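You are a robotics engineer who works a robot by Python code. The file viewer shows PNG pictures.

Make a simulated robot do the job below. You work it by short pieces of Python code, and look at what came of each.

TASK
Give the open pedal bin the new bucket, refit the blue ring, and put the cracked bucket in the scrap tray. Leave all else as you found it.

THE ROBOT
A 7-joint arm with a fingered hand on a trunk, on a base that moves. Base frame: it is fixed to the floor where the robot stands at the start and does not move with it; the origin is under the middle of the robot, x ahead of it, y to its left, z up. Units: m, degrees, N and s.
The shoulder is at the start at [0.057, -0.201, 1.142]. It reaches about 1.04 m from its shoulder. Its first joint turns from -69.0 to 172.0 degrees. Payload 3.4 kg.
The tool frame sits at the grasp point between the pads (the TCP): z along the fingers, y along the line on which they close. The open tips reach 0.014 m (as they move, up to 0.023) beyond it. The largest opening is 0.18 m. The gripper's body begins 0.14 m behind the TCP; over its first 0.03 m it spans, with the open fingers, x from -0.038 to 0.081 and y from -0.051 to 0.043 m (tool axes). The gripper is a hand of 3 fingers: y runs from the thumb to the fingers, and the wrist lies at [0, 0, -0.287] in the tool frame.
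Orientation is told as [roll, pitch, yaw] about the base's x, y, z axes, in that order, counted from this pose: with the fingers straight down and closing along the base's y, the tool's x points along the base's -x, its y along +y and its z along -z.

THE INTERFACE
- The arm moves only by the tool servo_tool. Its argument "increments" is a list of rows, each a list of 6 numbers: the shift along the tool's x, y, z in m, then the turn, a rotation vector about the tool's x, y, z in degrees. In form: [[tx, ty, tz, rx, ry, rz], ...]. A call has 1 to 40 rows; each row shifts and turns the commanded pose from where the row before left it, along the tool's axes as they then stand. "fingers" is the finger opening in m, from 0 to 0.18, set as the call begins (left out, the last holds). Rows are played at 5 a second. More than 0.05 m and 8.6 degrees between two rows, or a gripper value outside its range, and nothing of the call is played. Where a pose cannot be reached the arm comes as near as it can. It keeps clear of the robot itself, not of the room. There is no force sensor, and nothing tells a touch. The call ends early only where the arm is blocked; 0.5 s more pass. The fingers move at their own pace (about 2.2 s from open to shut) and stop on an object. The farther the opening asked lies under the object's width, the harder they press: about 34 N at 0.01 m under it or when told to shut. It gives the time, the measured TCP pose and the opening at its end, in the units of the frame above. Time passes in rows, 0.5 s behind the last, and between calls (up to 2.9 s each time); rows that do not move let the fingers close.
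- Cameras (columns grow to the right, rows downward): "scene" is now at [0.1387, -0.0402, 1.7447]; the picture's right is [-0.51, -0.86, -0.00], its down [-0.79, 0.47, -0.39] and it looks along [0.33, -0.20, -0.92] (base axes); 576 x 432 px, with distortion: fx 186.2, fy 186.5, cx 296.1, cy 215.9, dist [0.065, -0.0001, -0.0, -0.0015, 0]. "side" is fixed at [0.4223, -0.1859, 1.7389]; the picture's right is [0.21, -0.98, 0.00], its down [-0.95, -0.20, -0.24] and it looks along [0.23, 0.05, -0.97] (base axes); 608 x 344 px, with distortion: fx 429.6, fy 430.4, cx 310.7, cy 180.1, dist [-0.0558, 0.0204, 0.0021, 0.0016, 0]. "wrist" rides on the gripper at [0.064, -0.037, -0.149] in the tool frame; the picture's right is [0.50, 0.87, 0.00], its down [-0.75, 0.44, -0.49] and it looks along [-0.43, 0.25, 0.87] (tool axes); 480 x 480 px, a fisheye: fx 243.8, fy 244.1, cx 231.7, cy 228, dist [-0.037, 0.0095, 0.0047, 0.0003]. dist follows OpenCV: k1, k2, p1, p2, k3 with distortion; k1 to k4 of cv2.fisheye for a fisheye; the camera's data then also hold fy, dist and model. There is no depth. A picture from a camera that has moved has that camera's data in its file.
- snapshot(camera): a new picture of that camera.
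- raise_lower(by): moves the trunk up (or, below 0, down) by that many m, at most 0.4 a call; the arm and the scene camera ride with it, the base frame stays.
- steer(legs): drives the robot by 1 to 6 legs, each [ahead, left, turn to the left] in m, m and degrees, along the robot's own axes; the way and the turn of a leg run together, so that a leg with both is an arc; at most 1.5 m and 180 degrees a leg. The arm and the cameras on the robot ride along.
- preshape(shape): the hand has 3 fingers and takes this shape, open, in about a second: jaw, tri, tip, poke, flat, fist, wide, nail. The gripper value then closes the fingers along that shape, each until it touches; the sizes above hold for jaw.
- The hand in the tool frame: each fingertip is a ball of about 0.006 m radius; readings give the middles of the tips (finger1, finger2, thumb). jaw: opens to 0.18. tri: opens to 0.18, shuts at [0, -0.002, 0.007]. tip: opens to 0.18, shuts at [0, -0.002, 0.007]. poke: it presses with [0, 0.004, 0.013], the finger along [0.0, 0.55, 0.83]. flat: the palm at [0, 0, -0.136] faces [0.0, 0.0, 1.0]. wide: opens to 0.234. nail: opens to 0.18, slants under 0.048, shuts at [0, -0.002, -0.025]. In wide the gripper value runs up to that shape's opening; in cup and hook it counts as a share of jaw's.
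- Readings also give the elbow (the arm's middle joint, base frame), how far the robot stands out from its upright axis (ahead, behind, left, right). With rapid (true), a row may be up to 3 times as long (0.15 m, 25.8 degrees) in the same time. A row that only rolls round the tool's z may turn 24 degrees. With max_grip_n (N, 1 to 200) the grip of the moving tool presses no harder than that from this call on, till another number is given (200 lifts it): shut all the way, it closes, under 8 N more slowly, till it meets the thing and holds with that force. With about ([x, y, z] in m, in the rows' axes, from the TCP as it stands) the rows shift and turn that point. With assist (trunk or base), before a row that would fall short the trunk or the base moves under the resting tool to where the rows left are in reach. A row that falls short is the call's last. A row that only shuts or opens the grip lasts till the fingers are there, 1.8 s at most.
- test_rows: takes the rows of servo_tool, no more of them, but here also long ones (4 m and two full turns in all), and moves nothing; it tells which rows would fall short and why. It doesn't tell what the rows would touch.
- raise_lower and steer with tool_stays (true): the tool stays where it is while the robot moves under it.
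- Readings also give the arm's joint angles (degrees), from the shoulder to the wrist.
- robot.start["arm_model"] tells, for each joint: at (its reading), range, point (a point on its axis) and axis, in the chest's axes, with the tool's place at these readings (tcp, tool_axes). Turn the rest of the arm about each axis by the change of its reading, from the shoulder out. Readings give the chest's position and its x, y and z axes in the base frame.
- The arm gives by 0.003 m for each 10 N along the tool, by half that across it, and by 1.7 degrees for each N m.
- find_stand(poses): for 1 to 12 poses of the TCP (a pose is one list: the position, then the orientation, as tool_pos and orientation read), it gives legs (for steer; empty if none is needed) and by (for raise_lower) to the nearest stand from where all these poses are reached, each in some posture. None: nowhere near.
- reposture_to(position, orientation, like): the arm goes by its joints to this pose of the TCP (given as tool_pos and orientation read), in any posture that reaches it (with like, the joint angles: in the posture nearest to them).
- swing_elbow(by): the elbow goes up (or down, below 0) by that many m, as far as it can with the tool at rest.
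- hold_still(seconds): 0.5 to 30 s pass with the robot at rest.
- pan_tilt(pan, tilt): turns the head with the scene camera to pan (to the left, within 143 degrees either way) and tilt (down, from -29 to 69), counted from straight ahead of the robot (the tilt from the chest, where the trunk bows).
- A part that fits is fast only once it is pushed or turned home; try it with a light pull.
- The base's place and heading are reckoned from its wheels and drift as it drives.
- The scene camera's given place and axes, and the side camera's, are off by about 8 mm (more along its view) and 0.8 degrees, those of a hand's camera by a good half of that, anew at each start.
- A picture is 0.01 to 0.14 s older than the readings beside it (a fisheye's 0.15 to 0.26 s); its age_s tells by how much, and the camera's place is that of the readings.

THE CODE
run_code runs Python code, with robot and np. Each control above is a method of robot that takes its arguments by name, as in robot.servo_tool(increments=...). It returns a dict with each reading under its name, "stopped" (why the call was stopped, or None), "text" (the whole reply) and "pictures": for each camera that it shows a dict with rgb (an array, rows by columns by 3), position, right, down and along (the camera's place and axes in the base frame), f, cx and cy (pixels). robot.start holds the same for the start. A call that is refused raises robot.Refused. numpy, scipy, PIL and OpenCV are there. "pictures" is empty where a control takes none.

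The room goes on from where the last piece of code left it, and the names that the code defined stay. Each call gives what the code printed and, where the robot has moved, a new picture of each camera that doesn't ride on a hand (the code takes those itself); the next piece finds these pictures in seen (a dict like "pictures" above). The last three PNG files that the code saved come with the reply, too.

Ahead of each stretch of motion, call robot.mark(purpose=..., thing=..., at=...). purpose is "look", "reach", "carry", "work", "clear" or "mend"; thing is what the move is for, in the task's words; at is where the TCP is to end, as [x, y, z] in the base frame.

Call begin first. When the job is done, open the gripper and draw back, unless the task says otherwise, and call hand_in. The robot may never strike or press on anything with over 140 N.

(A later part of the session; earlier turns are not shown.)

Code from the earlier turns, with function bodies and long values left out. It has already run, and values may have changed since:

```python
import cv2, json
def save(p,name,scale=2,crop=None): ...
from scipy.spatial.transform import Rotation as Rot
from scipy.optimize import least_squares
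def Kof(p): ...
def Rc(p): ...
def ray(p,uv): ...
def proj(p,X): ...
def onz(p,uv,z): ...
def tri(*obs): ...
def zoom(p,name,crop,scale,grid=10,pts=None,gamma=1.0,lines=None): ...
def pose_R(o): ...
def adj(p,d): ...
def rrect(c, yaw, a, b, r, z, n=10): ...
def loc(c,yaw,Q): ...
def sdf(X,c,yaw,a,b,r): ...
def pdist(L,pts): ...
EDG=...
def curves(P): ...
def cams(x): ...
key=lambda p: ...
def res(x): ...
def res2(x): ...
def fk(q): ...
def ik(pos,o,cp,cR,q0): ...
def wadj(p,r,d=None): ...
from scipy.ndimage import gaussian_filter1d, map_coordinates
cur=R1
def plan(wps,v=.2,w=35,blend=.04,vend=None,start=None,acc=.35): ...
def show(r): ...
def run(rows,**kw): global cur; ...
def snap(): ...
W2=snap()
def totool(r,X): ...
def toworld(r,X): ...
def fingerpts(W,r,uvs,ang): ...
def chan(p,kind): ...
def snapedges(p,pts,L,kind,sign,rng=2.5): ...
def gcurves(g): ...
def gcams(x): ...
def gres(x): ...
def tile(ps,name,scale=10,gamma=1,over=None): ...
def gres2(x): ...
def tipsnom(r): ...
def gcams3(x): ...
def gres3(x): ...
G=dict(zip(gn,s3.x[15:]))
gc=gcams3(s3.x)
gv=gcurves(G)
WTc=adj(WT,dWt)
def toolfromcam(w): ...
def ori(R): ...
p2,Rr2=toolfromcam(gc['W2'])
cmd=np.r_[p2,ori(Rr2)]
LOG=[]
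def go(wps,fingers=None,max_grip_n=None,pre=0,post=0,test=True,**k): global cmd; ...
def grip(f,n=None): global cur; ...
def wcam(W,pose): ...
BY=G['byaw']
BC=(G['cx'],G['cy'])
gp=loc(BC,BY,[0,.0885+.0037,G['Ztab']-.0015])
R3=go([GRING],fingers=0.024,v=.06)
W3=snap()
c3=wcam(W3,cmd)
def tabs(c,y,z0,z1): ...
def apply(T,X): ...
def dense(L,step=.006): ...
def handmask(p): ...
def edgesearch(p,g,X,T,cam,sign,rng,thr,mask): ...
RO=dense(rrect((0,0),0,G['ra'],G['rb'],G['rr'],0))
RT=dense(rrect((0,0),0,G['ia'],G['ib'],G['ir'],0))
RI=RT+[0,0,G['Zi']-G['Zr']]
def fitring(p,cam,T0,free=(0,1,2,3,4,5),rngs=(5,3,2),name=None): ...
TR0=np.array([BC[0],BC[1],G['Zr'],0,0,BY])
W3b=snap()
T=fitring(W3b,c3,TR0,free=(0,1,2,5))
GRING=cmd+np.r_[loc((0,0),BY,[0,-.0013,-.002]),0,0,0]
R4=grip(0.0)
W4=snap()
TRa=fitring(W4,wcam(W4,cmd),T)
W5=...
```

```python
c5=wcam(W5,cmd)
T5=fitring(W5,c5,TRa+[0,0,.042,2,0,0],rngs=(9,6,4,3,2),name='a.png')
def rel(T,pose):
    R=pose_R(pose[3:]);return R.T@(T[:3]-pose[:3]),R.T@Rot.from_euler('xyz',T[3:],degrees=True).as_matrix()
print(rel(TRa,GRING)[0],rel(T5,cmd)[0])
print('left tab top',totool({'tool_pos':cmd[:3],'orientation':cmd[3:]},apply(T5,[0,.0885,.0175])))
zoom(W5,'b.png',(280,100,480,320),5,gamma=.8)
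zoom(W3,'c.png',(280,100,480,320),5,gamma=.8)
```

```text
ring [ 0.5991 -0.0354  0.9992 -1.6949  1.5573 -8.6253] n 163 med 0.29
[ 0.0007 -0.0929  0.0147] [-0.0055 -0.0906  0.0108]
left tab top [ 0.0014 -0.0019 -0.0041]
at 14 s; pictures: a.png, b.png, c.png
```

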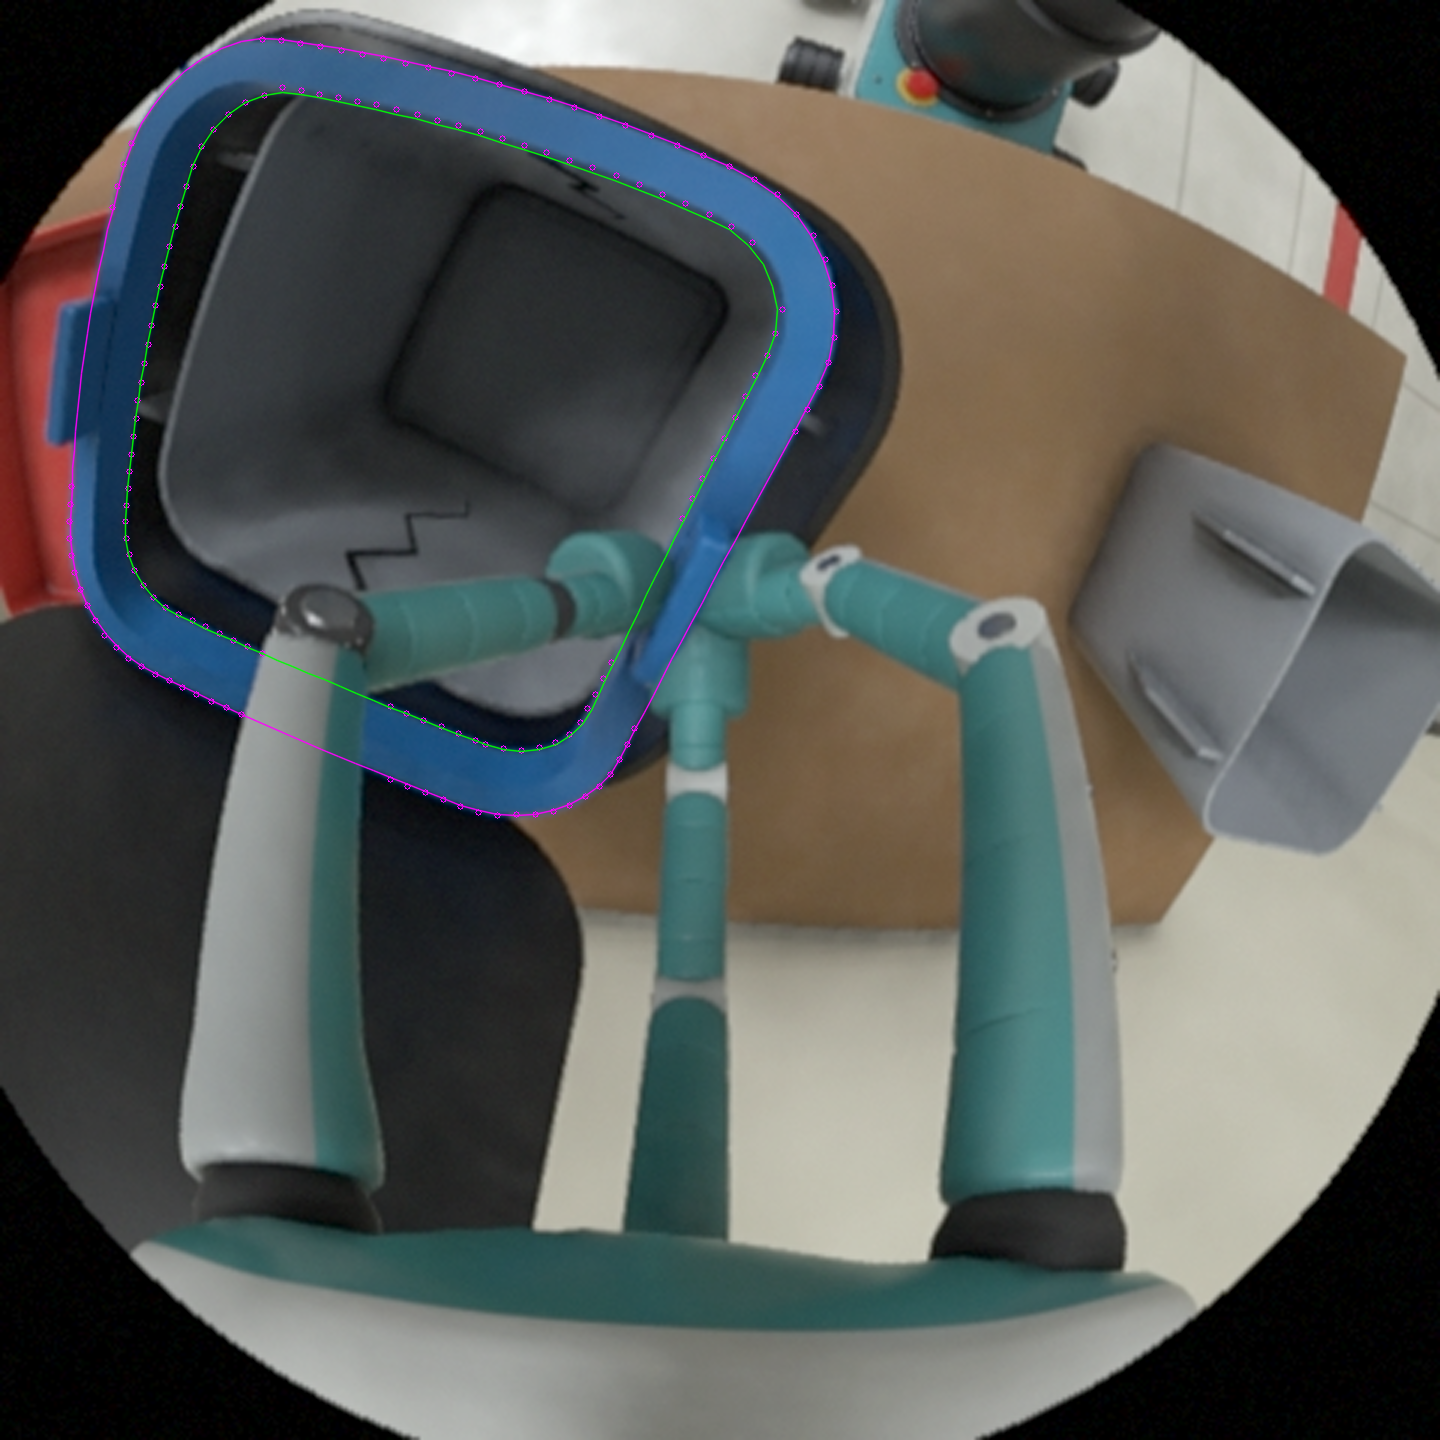

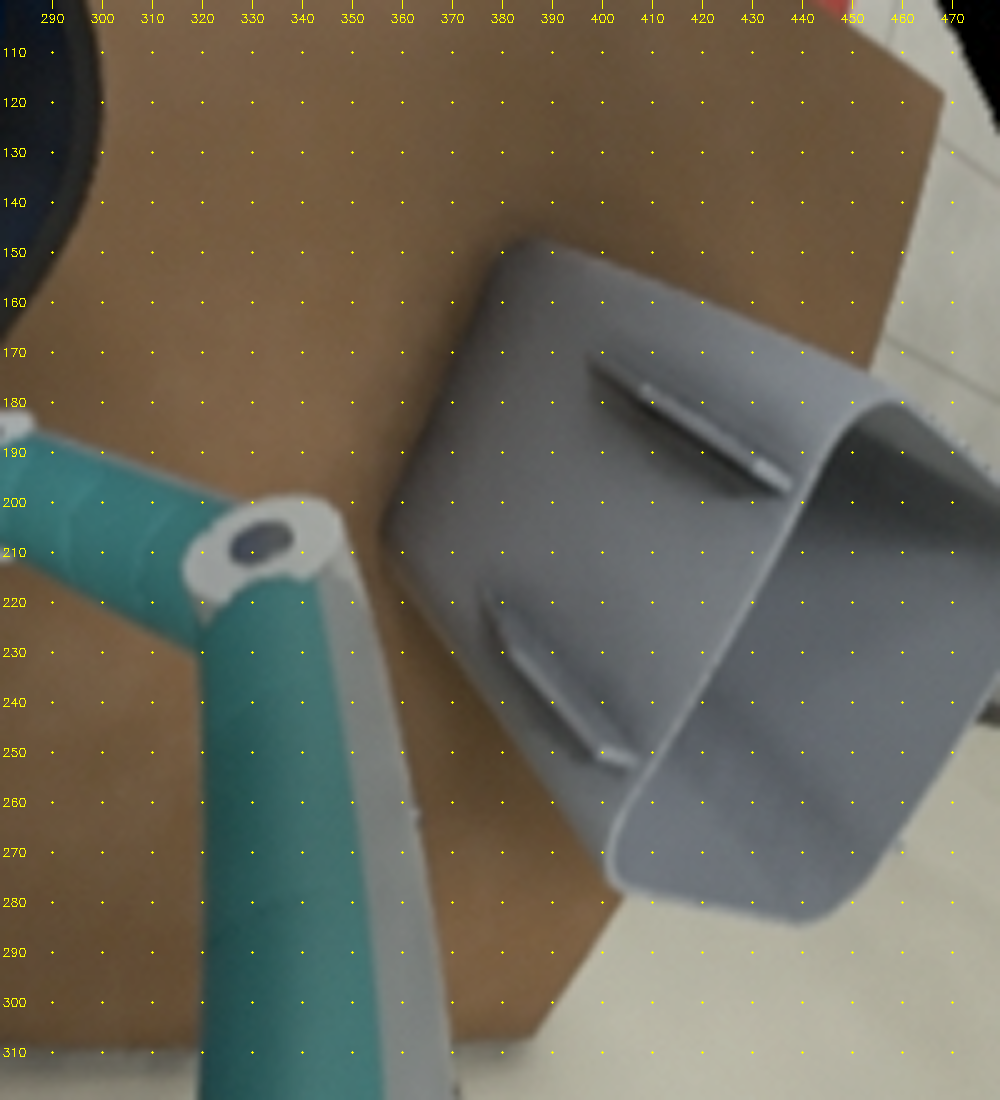

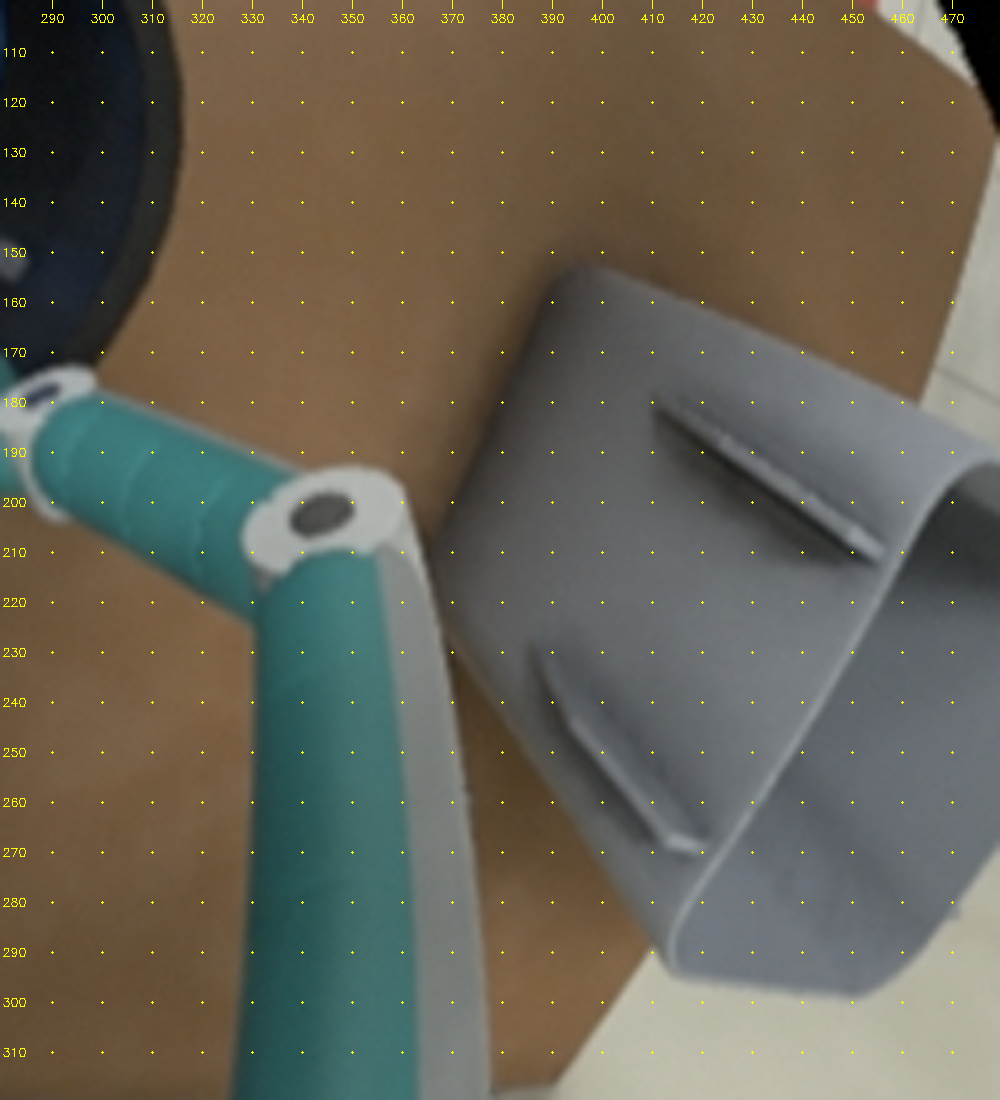

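```python
EN=[('new',c5,[(404,265),(413,249),(430,219),(442,196),(450,184),(457,179.5),(401.5,274),(407,279),(425,282),(441,284),(451,275),(470,245)]),
('new',wcam(W3,LOG[0][0]+[0,.001,.002,0,0,0]),[(414,288),(425,267),(445,233),(460,207),(470,195),(416,295),(435,297.5),(452,299),(465,287)]),
('newbase',c5,[(356,205),(365,183),(376,156),(384,146)]),
('new',gc['SD'],EDG[8][2]),('newbase',gc['SD'],EDG[10][2]),('new',gc['W1'],[(328,288),(340,272),(360,250),(331,293),(350,301)]),('newbase',gc['W1'],[(311,233),(322,215),(335,199),(343,194.5)])]
ZT=0.719
def ncur(x): return dict(new=rrect(x[:2],x[2],x[3],x[4],x[5],x[6]),newbase=rrect(x[:2],x[2],x[3]-x[7],x[4]-x[7],x[5]-x[7],ZT))
def nres(x):
    v=ncur(x);return np.r_[np.concatenate([pdist(proj(c,v[n]),p) for n,c,p in EN]),(x[4]-x[3]-.002)/.001]
sn=least_squares(nres,[.595,.425,1.5,.09,.092,.032,.94,.008],loss='soft_l1',x_scale=[.01,.01,1,.01,.01,.01,.01,.01]);NB=sn.x;print(NB,np.round(sn.fun,1))
def Tm(T):
    M=np.eye(4);M[:3,:3]=Rot.from_euler('xyz',T[3:],degrees=True).as_matrix();M[:3,3]=T[:3];return M
def Pm(p):
    M=np.eye(4);M[:3,:3]=pose_R(p[3:]);M[:3,3]=p[:3];return M
def mP(M): return np.r_[M[:3,3],ori(M[:3,:3])]
def mT(M): return np.r_[M[:3,3],Rot.from_matrix(M[:3,:3]).as_euler('xyz',degrees=True)]
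def objplan(Tnow,wps,**k):
    H=np.linalg.inv(Tm(Tnow))@Pm(cmd)
    _,Q=plan(wps,start=list(Tnow),**k);Ms=[Tm(q)@H for q in Q];rows=[]
    for a,b in zip(Ms[:-1],Ms[1:]):
        d=np.linalg.inv(a)@b;rows.append([float(x) for x in np.r_[d[:3,3],np.degrees(Rot.from_matrix(d[:3,:3]).as_rotvec())]])
    return rows,Q,np.array([mP(M) for M in Ms])
def boxd(X,c,yaw,a,b,r,z1):
    h=sdf(X,c,yaw,a,b,r);v=X[:,2]-z1
    return np.where((h<0)&(v<0),np.maximum(h,v),np.hypot(np.maximum(h,0),np.maximum(v,0)))
def d_bin(X): return boxd(X,BC,BY,G['A'],G['B'],G['R'],G['Zb']).min()
def d_lid(X): return boxd(X,loc(BC,BY,[.135,0,0]),BY,.03,.122,.005,1.2).min()
def d_new(X):
    d=boxd(X,NB[:2],NB[2],NB[3],NB[4],NB[5],NB[6]).min()
    rb=np.array([loc(NB[:2],NB[2],[sx*.047,-.112,z]) for sx in(1,-1) for z in np.arange(.84,.94,.01)])
    return min(d,np.linalg.norm(X[:,None]-rb,axis=2).min())
RB=RO+[0,0,-.018]
wps=[[.55,.05,1.02,0,0,15],[.455,.2,1.01,0,0,92],[.455,.203,.83,0,0,94],[.495,.213,.77,0,0,94]]
rows,Q,PP=objplan(T5,wps,v=.16,w=38,blend=[.06,.05,.04])
print(len(rows),np.abs(np.array(rows)).max(0),robot.test_rows(increments=rows)['text'])
for q,p in zip(Q,PP): X=apply(q,RB);print(q[[0,1,2,5]],p,round(d_bin(X),3),round(d_lid(X),3),round(d_new(X),3))
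```

```text
[0.5933 0.4361 1.7707 0.0905 0.0916 0.0312 0.9285 0.0079] [-1.  -0.2 -0.2 -0.6 -0.4  1.3 -0.5 -0.4 -0.7 -1.  -2.  -2.6 -1.3  0.1
  1.  -0.  -1.1 -0.4 -0.1  0.5 -0.1 -0.1  0.7  1.   3.2  1.2  1.9  1.7
  0.4  0.6  0.1  0.8  0.8  0.6 -0.1 -0.5 -0.6 -0.8 -0.7 -1.3 -0.2  0.2
  0.5  0.7 -0.1 -0.7  0.2  0.3 -1.2  0.7 -0.3 -0.4 -0.8]
26 [0.0217 0.0176 0.0317 0.4666 0.2556 6.6072] every row is in reach
fingertips at the last pose, as now bent (base frame): [[0.4, 0.204, 0.779], [0.4, 0.211, 0.779], [0.414, 0.209, 0.779]]
[ 0.5991 -0.0354  0.9992 -8.6253] [  0.6146   0.054    1.01     0.       0.     -13.2929] 0.005 0.001 0.26
[ 0.5953 -0.0289  1.0008 -6.8153] [  0.608    0.061    1.0118   0.1391  -0.1083 -11.4864] 0.007 0.005 0.255
[ 0.5868 -0.014   1.0044 -2.7112] [ 0.5929  0.0764  1.0159  0.4545 -0.354  -7.3902] 0.012 0.013 0.245
[0.5758 0.0051 1.009  2.5762] [ 0.5735  0.0956  1.0212  0.861  -0.6704 -2.1131] 0.018 0.024 0.231
[0.5649 0.024  1.0135 7.9322] [ 0.5541  0.1138  1.0262  1.2512 -0.9739  3.2331] 0.023 0.035 0.211
[ 0.5546  0.0416  1.0166 13.6498] [ 0.5349  0.1298  1.0298  1.5483 -1.205   8.9434] 0.027 0.046 0.191
[ 0.545   0.0575  1.0183 19.7428] [ 0.516   0.1431  1.0317  1.7359 -1.3509 15.0317] 0.029 0.057 0.171
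[ 0.5363  0.0717  1.0185 26.1596] [ 0.4979  0.1535  1.032   1.8128 -1.4106 21.4466] 0.029 0.067 0.154
[ 0.5281  0.0846  1.0177 32.7632] [ 0.4805  0.1615  1.0312  1.8166 -1.4135 28.0502] 0.029 0.078 0.14
[ 0.5199  0.0975  1.0168 39.3758] [ 0.4639  0.1684  1.0304  1.8166 -1.4135 34.6627] 0.028 0.089 0.129
[ 0.5118  0.1104  1.016  45.9884] [ 0.4479  0.1743  1.0295  1.8166 -1.4135 41.2753] 0.027 0.103 0.121
[ 0.5036  0.1232  1.0151 52.6009] [ 0.4328  0.1794  1.0287  1.8166 -1.4135 47.8879] 0.026 0.121 0.116
[ 0.4955  0.1361  1.0143 59.2135] [ 0.4186  0.1838  1.0278  1.8166 -1.4135 54.5005] 0.025 0.141 0.115
[ 0.4873  0.149   1.0134 65.8261] [ 0.4055  0.1875  1.0269  1.8166 -1.4135 61.1131] 0.024 0.157 0.111
[ 0.4791  0.1619  1.0125 72.4387] [ 0.3935  0.1907  1.0261  1.8166 -1.4135 67.7257] 0.023 0.169 0.103
[ 0.471   0.1748  1.0117 79.0513] [ 0.3826  0.1935  1.0252  1.8166 -1.4135 74.3382] 0.023 0.175 0.092
[ 0.4629  0.1875  1.0084 85.6083] [ 0.3729  0.1961  1.0219  1.8166 -1.4135 80.8953] 0.02 0.181 0.078
[ 0.4567  0.1976  0.99   90.834 ] [ 0.3663  0.1979  1.0036  1.8166 -1.4135 86.121 ] 0.018 0.187 0.057
[ 0.455   0.2008  0.9597 92.5591] [ 0.3647  0.1984  0.9732  1.8166 -1.4135 87.8461] 0.023 0.189 0.038
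[ 0.455   0.2014  0.928  92.9115] [ 0.3647  0.1984  0.9415  1.8166 -1.4135 88.1985] 0.023 0.189 0.036
[ 0.455   0.2019  0.8962 93.2639] [ 0.3647  0.1984  0.9098  1.8166 -1.4135 88.5509] 0.024 0.189 0.036
[ 0.455   0.2024  0.8645 93.6156] [ 0.3648  0.1984  0.8781  1.8166 -1.4135 88.9025] 0.025 0.189 0.035
[ 0.4595  0.204   0.8333 93.8881] [ 0.3693  0.1995  0.8468  1.8166 -1.4135 89.1751] 0.025 0.186 0.04
[ 0.4714  0.2071  0.8057 93.9963] [ 0.3812  0.2024  0.8192  1.8166 -1.4135 89.2833] 0.024 0.176 0.038
[ 0.4837  0.2102  0.7869 94.    ] [ 0.3935  0.2055  0.8004  1.8166 -1.4135 89.287 ] 0.025 0.167 0.034
[ 0.4916  0.2122  0.775  94.    ] [ 0.4014  0.2075  0.7886  1.8166 -1.4135 89.287 ] 0.026 0.161 0.033
[ 0.495  0.213  0.77  94.   ] [ 0.4047  0.2083  0.7835  1.8166 -1.4135 89.287 ] 0.026 0.159 0.032
at 14 s; pictures: scene, side
```

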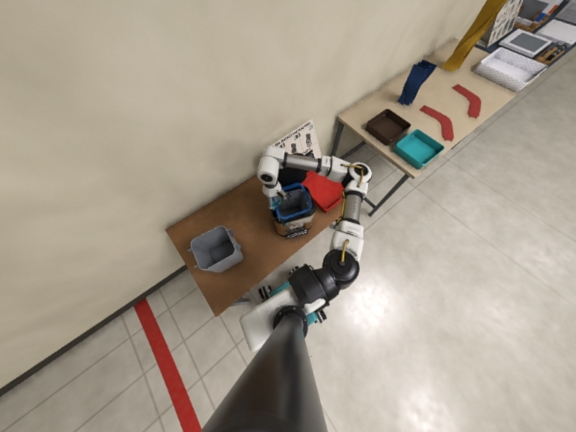

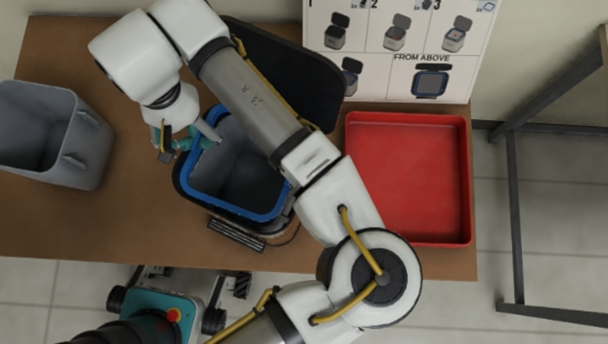

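```python
def armsim(PP,every=3):
    cp=np.array(cur['chest position']);cR=np.array(cur['chest axes']).T;q=np.array(cur['joint angles'],float);m=9
    for k,p in enumerate(PP):
        for it in range(6):
            def e(q):
                a,R,_=fk(q);return np.r_[cR.T@(p[:3]-cp)-a,.3*Rot.from_matrix(cR.T@pose_R(p[3:])@R.T).as_rotvec()]
            e0=e(q);J=np.array([(e0-e(q+np.eye(7)[i]*.01))/.01 for i in range(7)]).T
            q=q+np.linalg.pinv(J,rcond=1e-3)@e0
        pts=[cR@x+cp for x in fk(q)[2]];wr=p[:3]+pose_R(p[3:])@[0,0,-.287]
        X=np.vstack([np.linspace(pts[1],pts[3],10),np.linspace(pts[3],wr,12)])
        if k%every==0 or k==len(PP)-1: print(k,np.round(q),pts[3].round(2),'axis to bin %.3f lid %.3f'%(d_bin(X),d_lid(X)))
wps=[[.55,.05,1.03,0,0,15],[.455,.203,1.025,0,0,92],[.455,.205,.83,0,0,94],[.495,.215,.77,0,0,94]]
rows,Q,PP=objplan(T5,wps,v=.15,w=38,blend=[.06,.05,.04]);print(len(rows));armsim(PP)
```

```text
28
0 [ 82.  51. -78. 105. -94.  96. 156.] [ 0.43 -0.25  1.26] axis to bin 0.302 lid 0.143
3 [ 83.  49. -77. 112. -93.  97. 155.] [ 0.44 -0.24  1.26] axis to bin 0.307 lid 0.191
6 [ 84.  45. -76. 120. -90.  98. 152.] [ 0.46 -0.22  1.27] axis to bin 0.308 lid 0.215
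9 [ 84.  41. -77. 127. -89.  98. 143.] [ 0.48 -0.2   1.27] axis to bin 0.302 lid 0.206
12 [ 84.  37. -77. 132. -88.  98. 134.] [ 0.49 -0.17  1.26] axis to bin 0.295 lid 0.190
15 [ 84.  33. -77. 135. -87.  98. 123.] [ 0.5  -0.15  1.26] axis to bin 0.290 lid 0.177
18 [ 81.  30. -80. 138. -91.  98. 111.] [ 0.51 -0.13  1.24] axis to bin 0.272 lid 0.169
21 [  73.   32.  -89.  136. -105.   93.  106.] [ 0.49 -0.14  1.19] axis to bin 0.221 lid 0.177
24 [  66.   33.  -97.  130. -117.   87.  100.] [ 0.47 -0.15  1.15] axis to bin 0.178 lid 0.196
27 [  64.   32.  -99.  121. -120.   81.   93.] [ 0.47 -0.15  1.13] axis to bin 0.148 lid 0.203
28 [  63.   32.  -99.  120. -121.   81.   93.] [ 0.47 -0.14  1.13] axis to bin 0.145 lid 0.203
at 14 s; pictures: none, as the robot has not moved
```

```python
def runobj(rows,PP,**kw):
    global cmd
    t=robot.test_rows(increments=rows[:40])['text']
    if not t.startswith('every row'): print(t);raise RuntimeError('reach')
    r=run(rows,**kw)
    cmd=np.r_[r['tool_pos'],r['orientation']] if r['stopped'] else PP[-1].copy()
    e=np.r_[r['tool_pos'],r['orientation']]-cmd;LOG.append((cmd.copy(),e));print(len(rows),'rows; read - cmd',e);return r
robot.mark(purpose='carry',thing='blue ring',at=[0.405,0.21,0.751])
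R6=runobj(rows,PP)
W6=snap();c6=wcam(W6,cmd)
T6=fitring(W6,c6,Q[-1],rngs=(8,5,3,2),name='a.png')
```

```text
{'stopped': None, 't': 19.8, 'tool_pos': [0.4051, 0.2117, 0.7862], 'orientation': [2.1, -1.4, 88.9], 'width': 0.0093, 'fingertips': [[0.0054, 0.0048, 0.0049], [-0.0008, 0.0065, 0.0067], [-0.0001, -0.0082, 0.0051]], 'joint angles': [64.2, 31.4, -99.3, 120.5, -119.9, 81.1, 94.0], 'elbow': [0.4724, -0.1388, 1.1356]}
28 rows; read - cmd [ 0.0004  0.0014  0.0027  0.2834  0.0135 -0.387 ]
ring [ 0.4934  0.218   0.7707 -0.6704  0.6802 95.1717] n 153 med 0.22
at 20 s; pictures: scene, side, a.png
```

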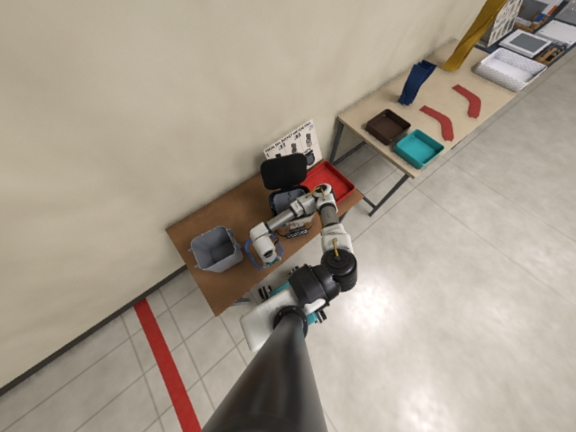

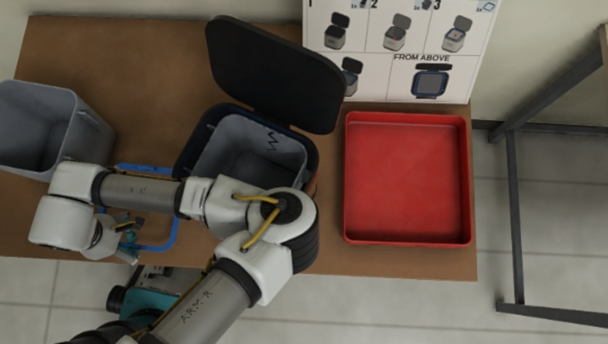

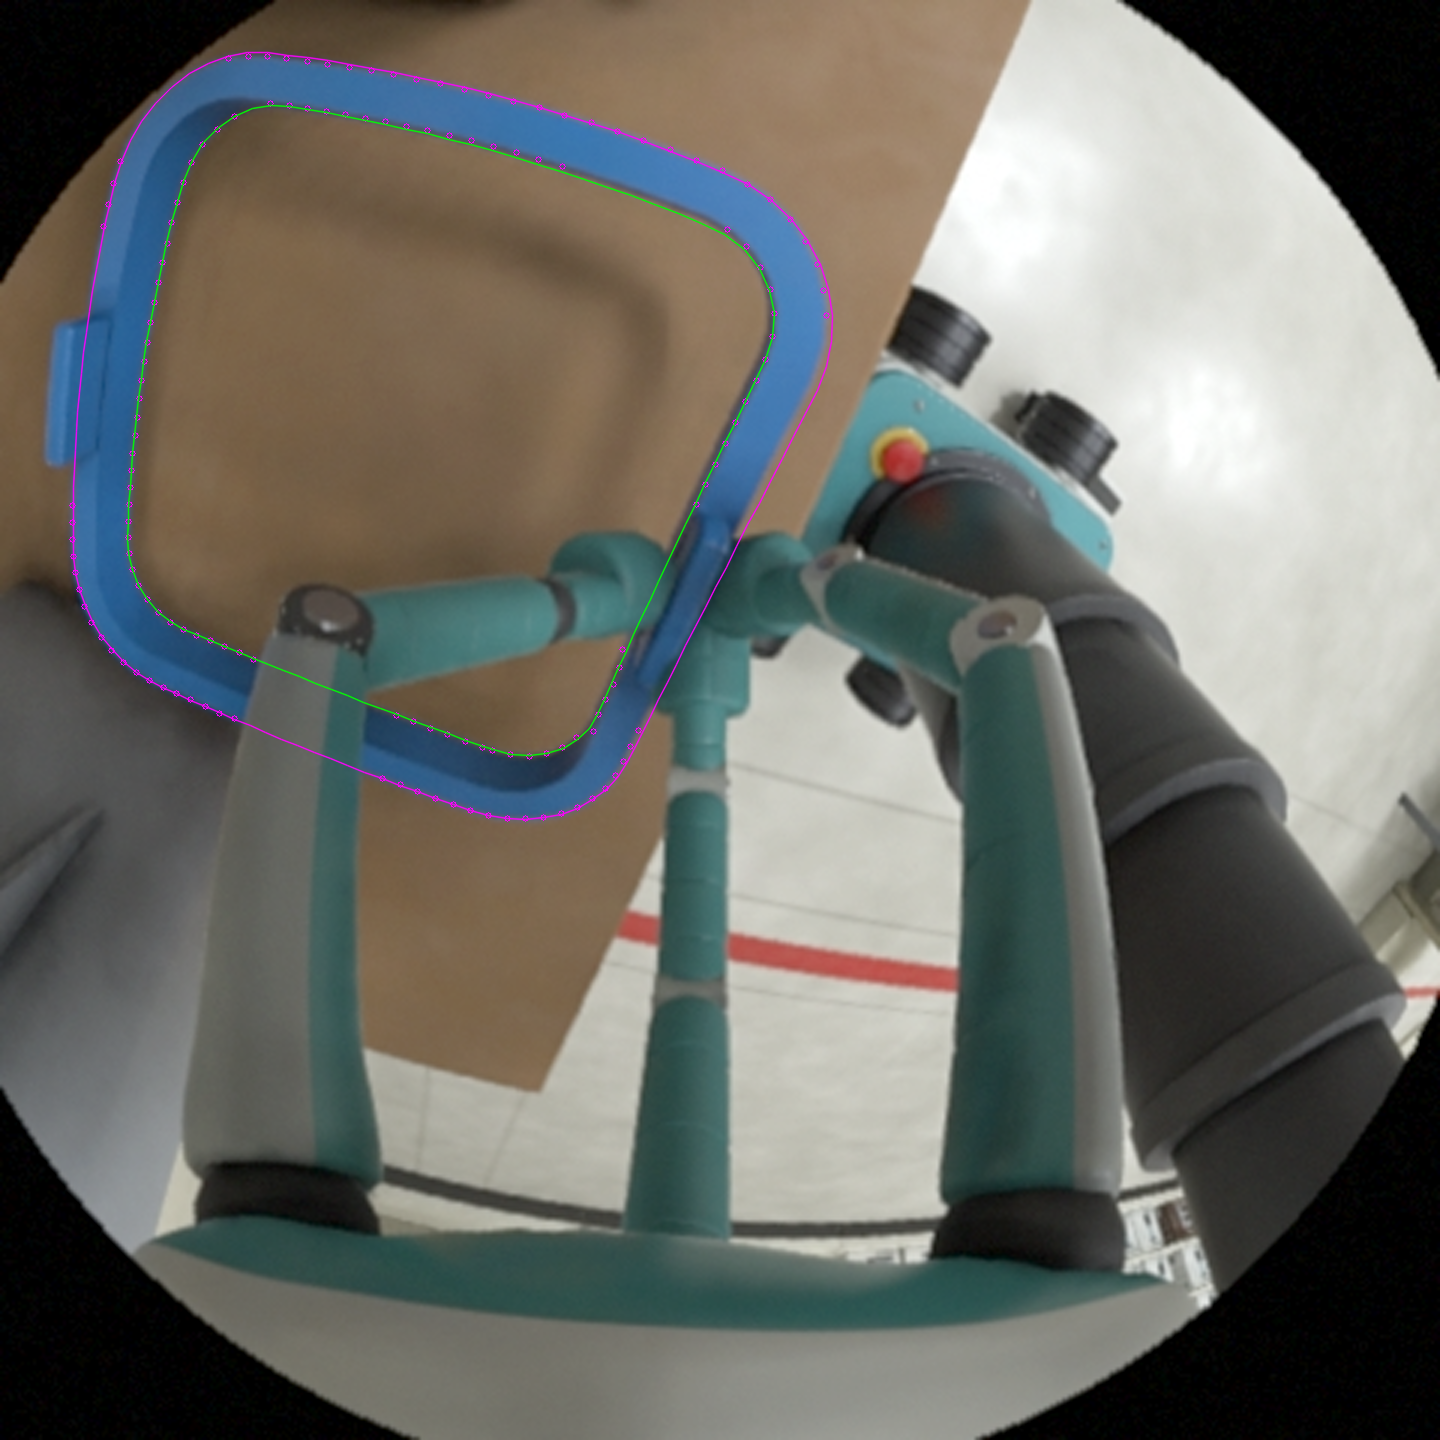

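```python
zoom(W6,'a.png',(150,335,210,385),12)
for pose in (cmd,np.r_[R6['tool_pos'],R6['orientation']]):
    c=wcam(W6,pose);print(tri((c,(180.3,363.8)),(gc['W1'],(426,182.5)),(gc['W2'],(467,116.5)),(gc['W'],(450,269))))
print(toolfromcam(wadj(W6,R6))[0],ori(toolfromcam(wadj(W6,R6))[1]))
print(np.array([e for c,e in LOG]))
zoom(seen['side'],'b.png',(90,150,200,270),9,gamma=.7,lines=[proj(gc['SD'],apply(T6,np.vstack([Y,Y[:1]]))) for Y in(RO,RO+[0,0,-.018])])
```

```text
(array([0.3029, 0.6066, 0.7151]), [array([-2. ,  1.5]), array([ 0.3, -0.3]), array([-0.5, -0.5]), array([-0.3, -0.8])])
(array([0.3041, 0.605 , 0.7173]), [array([-0.7,  0.7]), array([ 0.3, -0.1]), array([-0.3, -0.2]), array([-0.3, -0.3])])
[0.4066 0.2124 0.7856] [ 2.169  -1.5965 88.9967]
[[ 0.0007 -0.0004  0.001   0.3     0.1    -0.1071]
 [ 0.0014  0.0003  0.0006  0.3     0.2    -0.2071]
 [ 0.      0.0001  0.0012  0.4     0.1    -0.2071]
 [ 0.0004  0.0014  0.0027  0.2834  0.0135 -0.387 ]]
at 20 s; pictures: a.png, b.png
```

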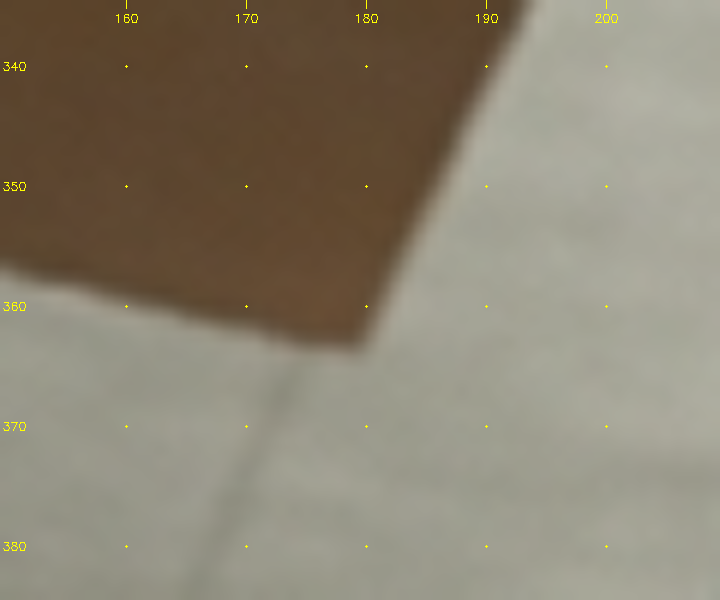

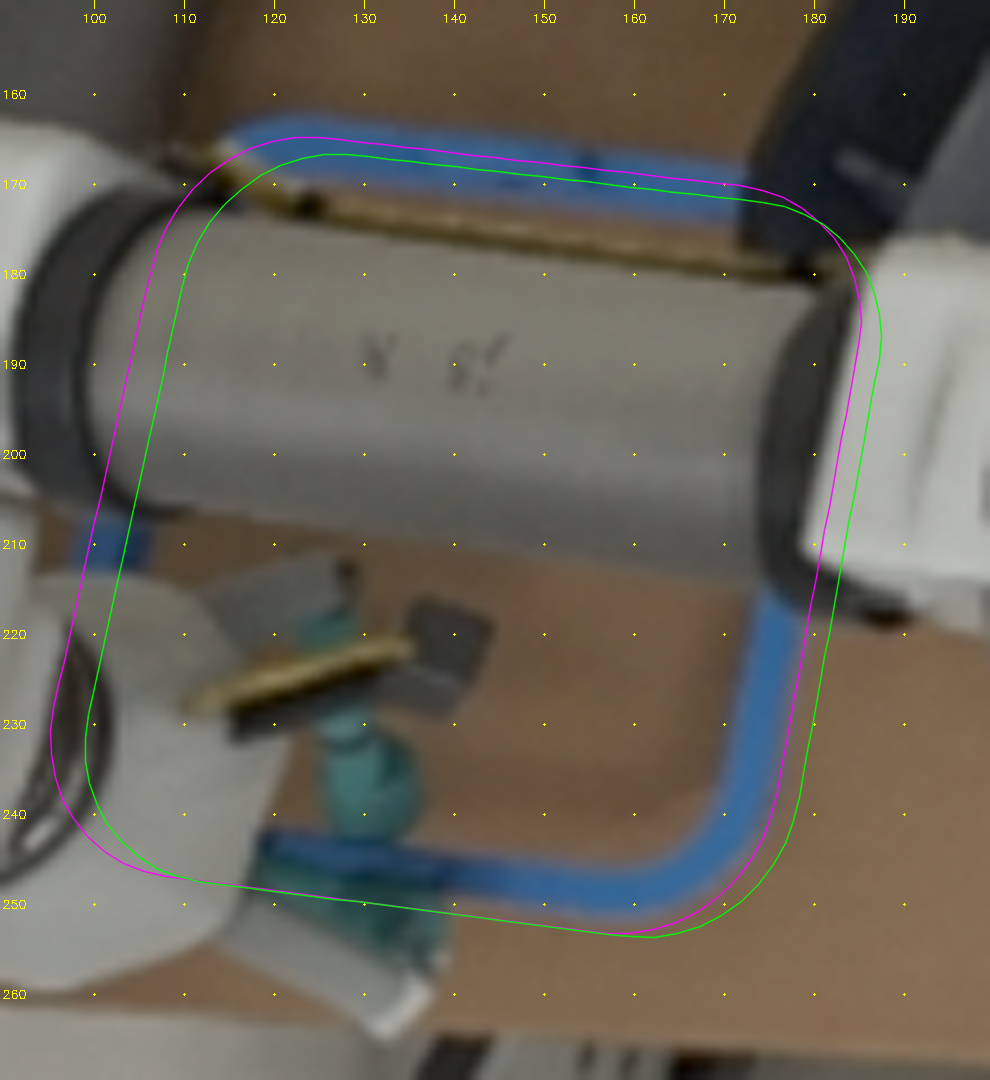

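```python
rows,Q,PP=objplan(T6,[[T6[0],T6[1],T6[2]-.037,0,0,T6[5]]],v=.04)
R7=runobj(rows,PP)
W7=snap();T7=fitring(W7,wcam(W7,cmd),Q[-1],rngs=(6,4,3,2));zoom(W7,'a.png',(0,0,480,480),2,grid=0,gamma=.8)
```

```text
{'stopped': None, 't': 21.3, 'tool_pos': [0.4047, 0.2108, 0.7511], 'orientation': [2.4, -2.3, 89.1], 'width': 0.0094, 'fingertips': [[0.0054, 0.0048, 0.0049], [-0.0008, 0.0065, 0.0067], [-0.0001, -0.0082, 0.0051]], 'joint angles': [61.1, 31.7, -100.8, 117.2, -123.0, 77.5, 91.8], 'elbow': [0.4609, -0.1409, 1.119]}
5 rows; read - cmd [-0.0002  0.0006  0.0035 -0.1537 -0.2787 -0.1609]
ring [ 0.4931  0.2182  0.7351 -0.6937  1.0024 95.4348] n 143 med 0.21
at 21 s; pictures: scene, side, a.png
```

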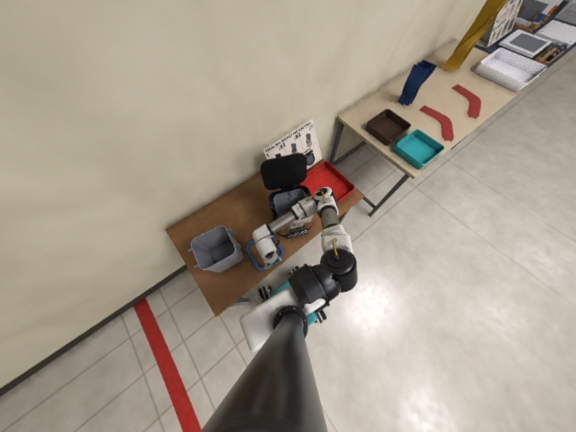

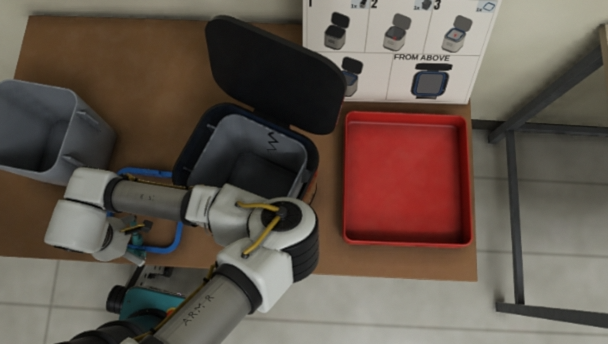

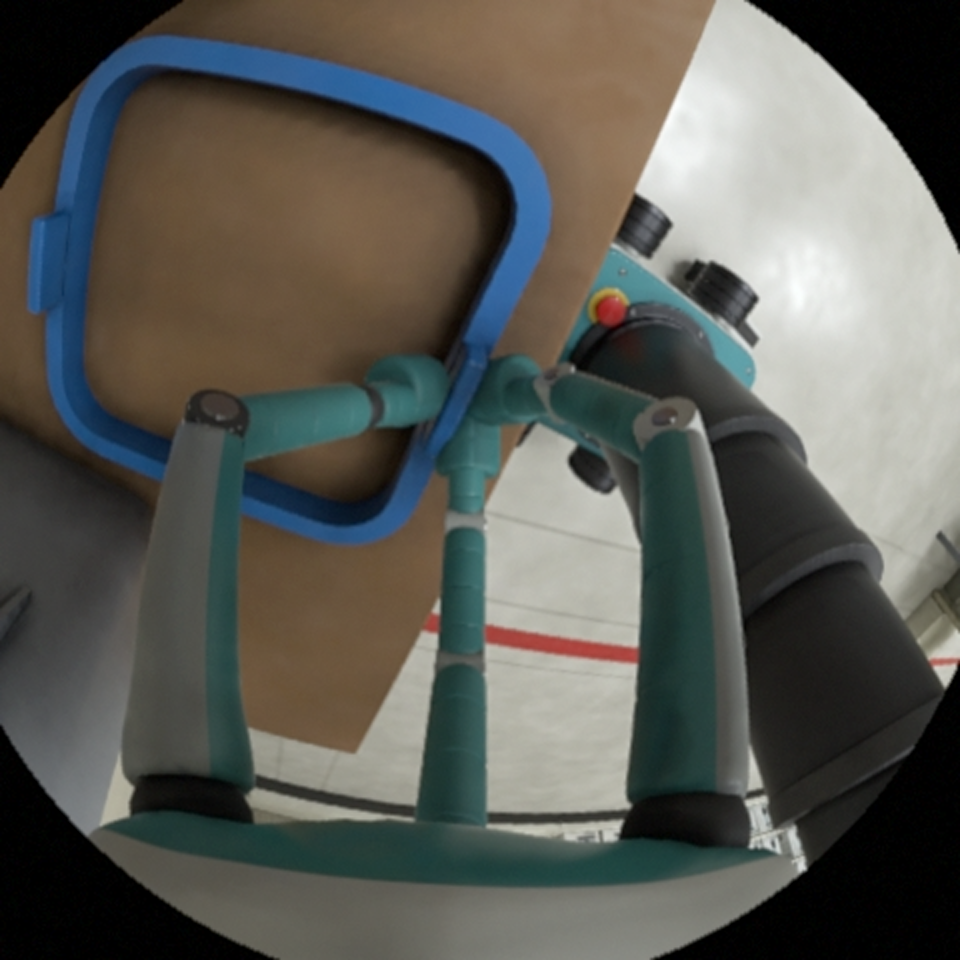

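```python
PLACE_RING=cmd.copy()
robot.mark(purpose='clear',thing='blue ring',at=[0.45,0.17,1.01])
R8=go([[cmd[0],cmd[1],.82,1,-1,89],[.43,.19,.98,0,0,72],[.45,.17,1.02,0,0,64]],fingers=.04,pre=3,v=.18,w=40,blend=.05)
W8=snap();c8=wcam(W8,cmd);P8=cmd.copy()
T8=fitring(W8,c8,np.r_[T7[:2],.738,0,0,T7[5]],free=(0,1,2,5),rngs=(6,4,3,2),name='a.png')
robot.mark(purpose='reach',thing='cracked bucket',at=[0.6,-0.045,0.92])
r=robot.preshape(shape='wide');cur=r;show(r)
W8b=snap();zoom(W8b,'b.png',(0,0,480,480),2,grid=0,gamma=.8)
```

```text
{'stopped': None, 't': 25.9, 'tool_pos': [0.4509, 0.1696, 1.0222], 'orientation': [0.5, -0.4, 63.7], 'width': 0.0404, 'fingertips': [[0.0224, 0.0127, 0.007], [-0.0227, 0.0133, 0.007], [0.0004, -0.0256, 0.0069]], 'joint angles': [82.3, 37.9, -78.3, 129.3, -91.1, 98.9, 117.1], 'elbow': [0.487, -0.1776, 1.2545]}
15 rows; read - cmd [ 0.0009 -0.0004  0.0022  0.5    -0.4    -0.3   ]
ring [ 0.4982  0.2165  0.736   0.      0.     95.3701] n 123 med 0.37
{'stopped': None, 't': 26.8, 'tool_pos': [0.451, 0.1697, 1.0223], 'orientation': [0.4, -0.4, 63.7], 'width': 0.233, 'fingertips': [[0.1067, 0.062, -0.0103], [-0.1067, 0.0612, -0.0099], [0.0006, -0.1238, -0.0085]], 'joint angles': [82.3, 37.8, -78.3, 129.3, -91.1, 99.0, 117.1], 'elbow': [0.4865, -0.1785, 1.2568]}
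at 27 s; pictures: scene, side, a.png, b.png
```

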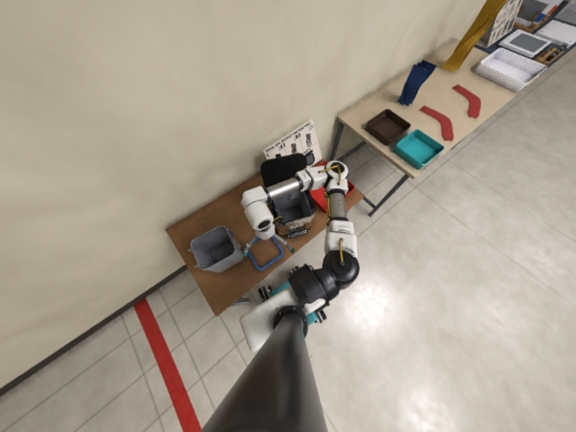

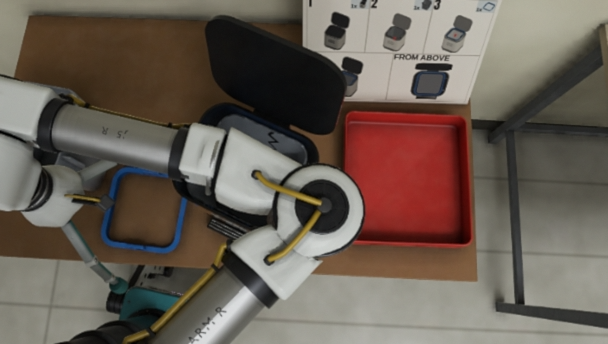

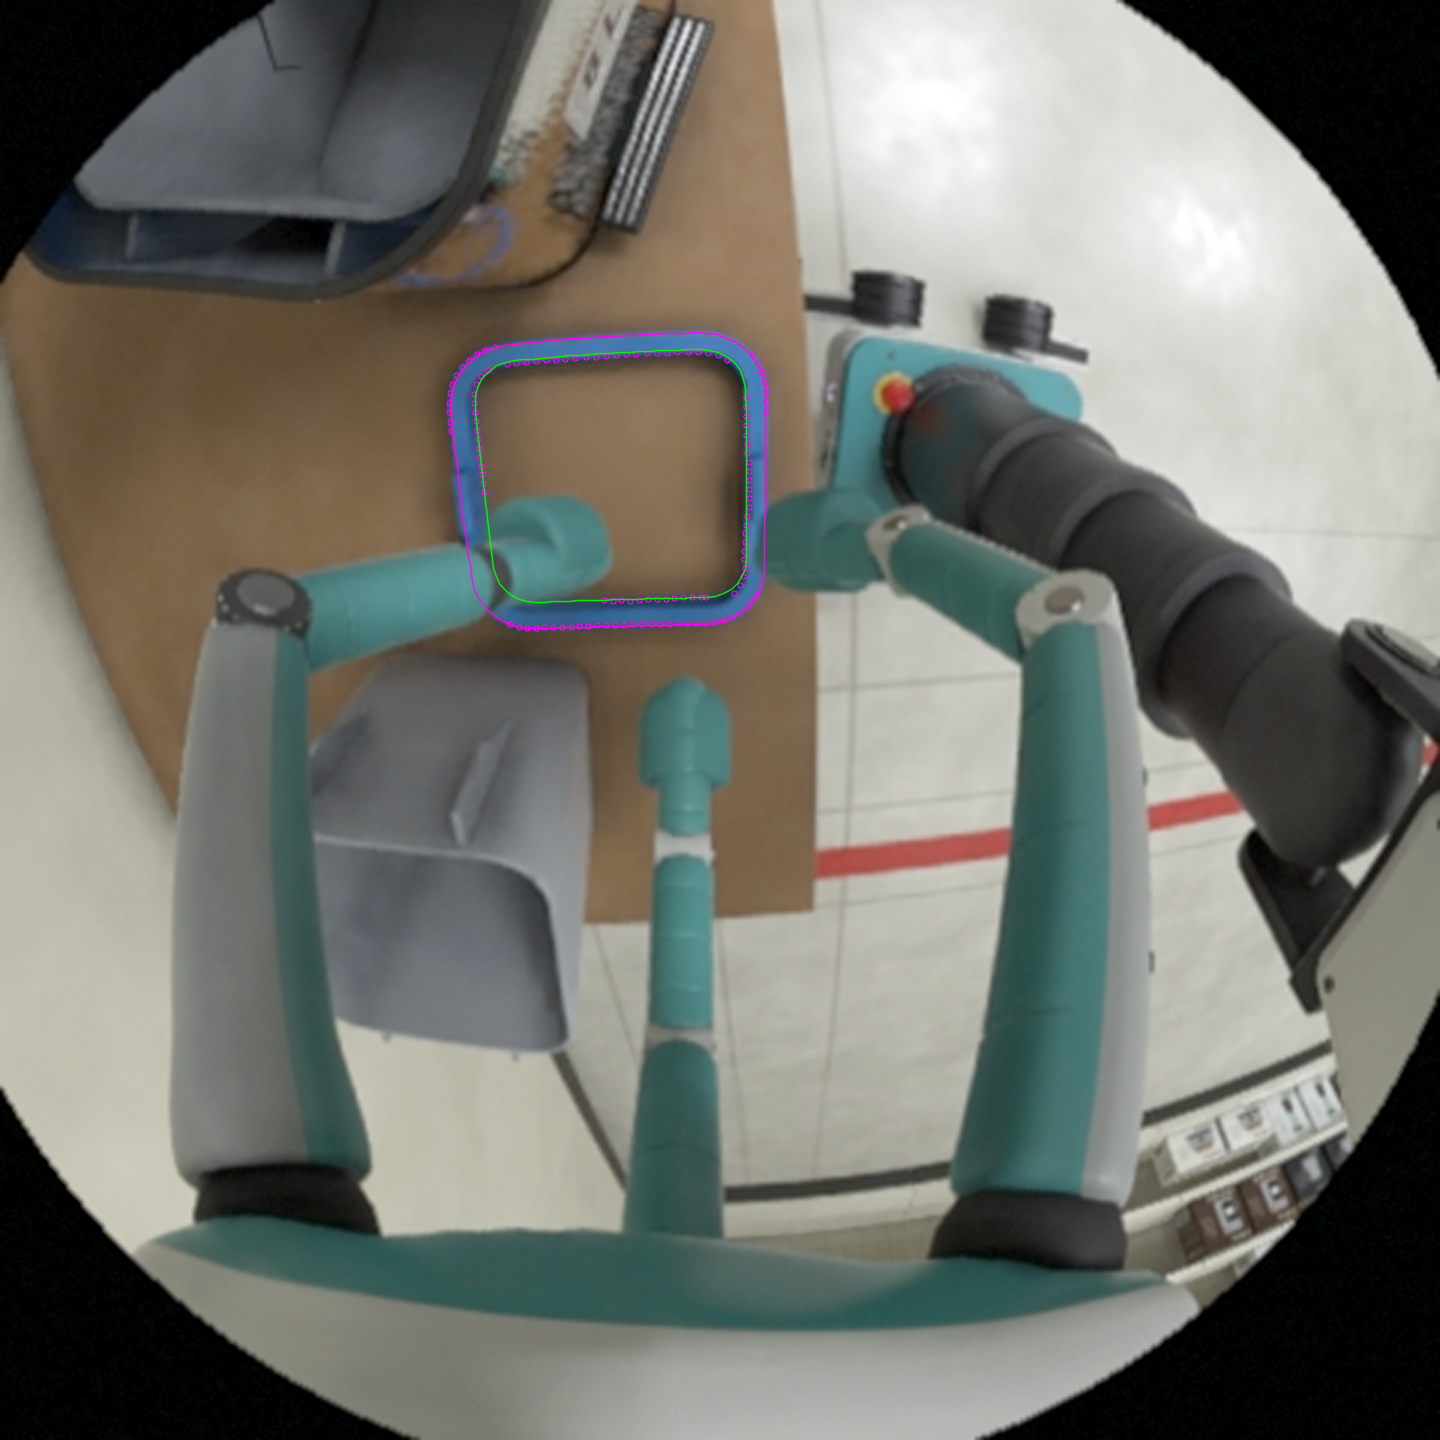

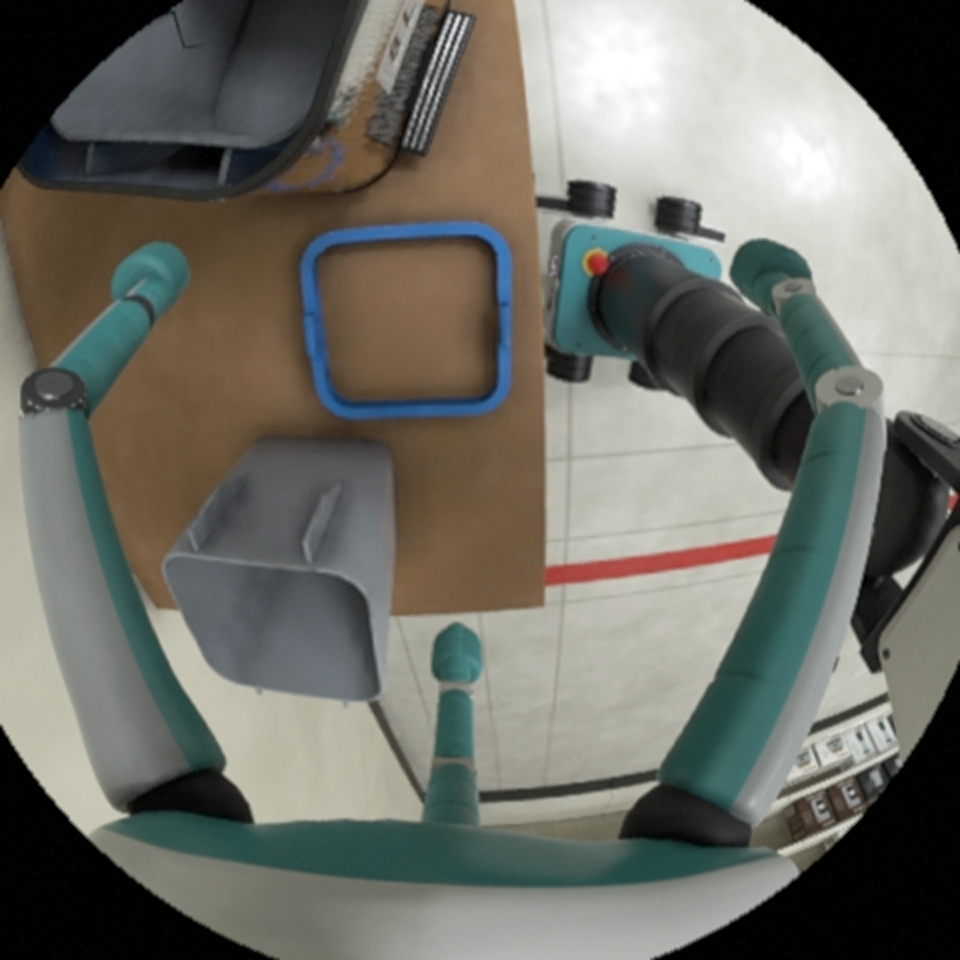

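```python
def inpose(c,yaw,z,s=.0127):
    y=yaw+45;return np.r_[loc(c,y,[0,-s,z]),0,0,y]
GB=inpose(BC,BY,.920);print(GB)
R9=go([[.57,0.0,1.02,0,0,36],np.r_[GB[:2],.99,GB[3:]],GB],fingers=.135,v=.15,w=35,blend=.04)
W9=snap();c9=wcam(W9,cmd);P9=cmd.copy();zoom(W9,'a.png',(0,0,480,480),3,grid=20,gamma=.6)
```

```text
[ 0.6003 -0.0453  0.92    0.      0.     31.7071]
{'stopped': None, 't': 30.4, 'tool_pos': [0.5983, -0.0447, 0.9195], 'orientation': [0.3, -0.1, 31.5], 'width': 0.1336, 'fingertips': [[0.0635, 0.0371, 0.0073], [-0.0638, 0.0376, 0.0071], [-0.0005, -0.0736, 0.0069]], 'joint angles': [72.1, 64.2, -79.4, 105.9, -99.5, 86.0, 99.7], 'elbow': [0.3557, -0.2992, 1.2384]}
15 rows; read - cmd [-0.002   0.0006 -0.0005  0.3    -0.1    -0.2071]
at 30 s; pictures: scene, side, a.png
```

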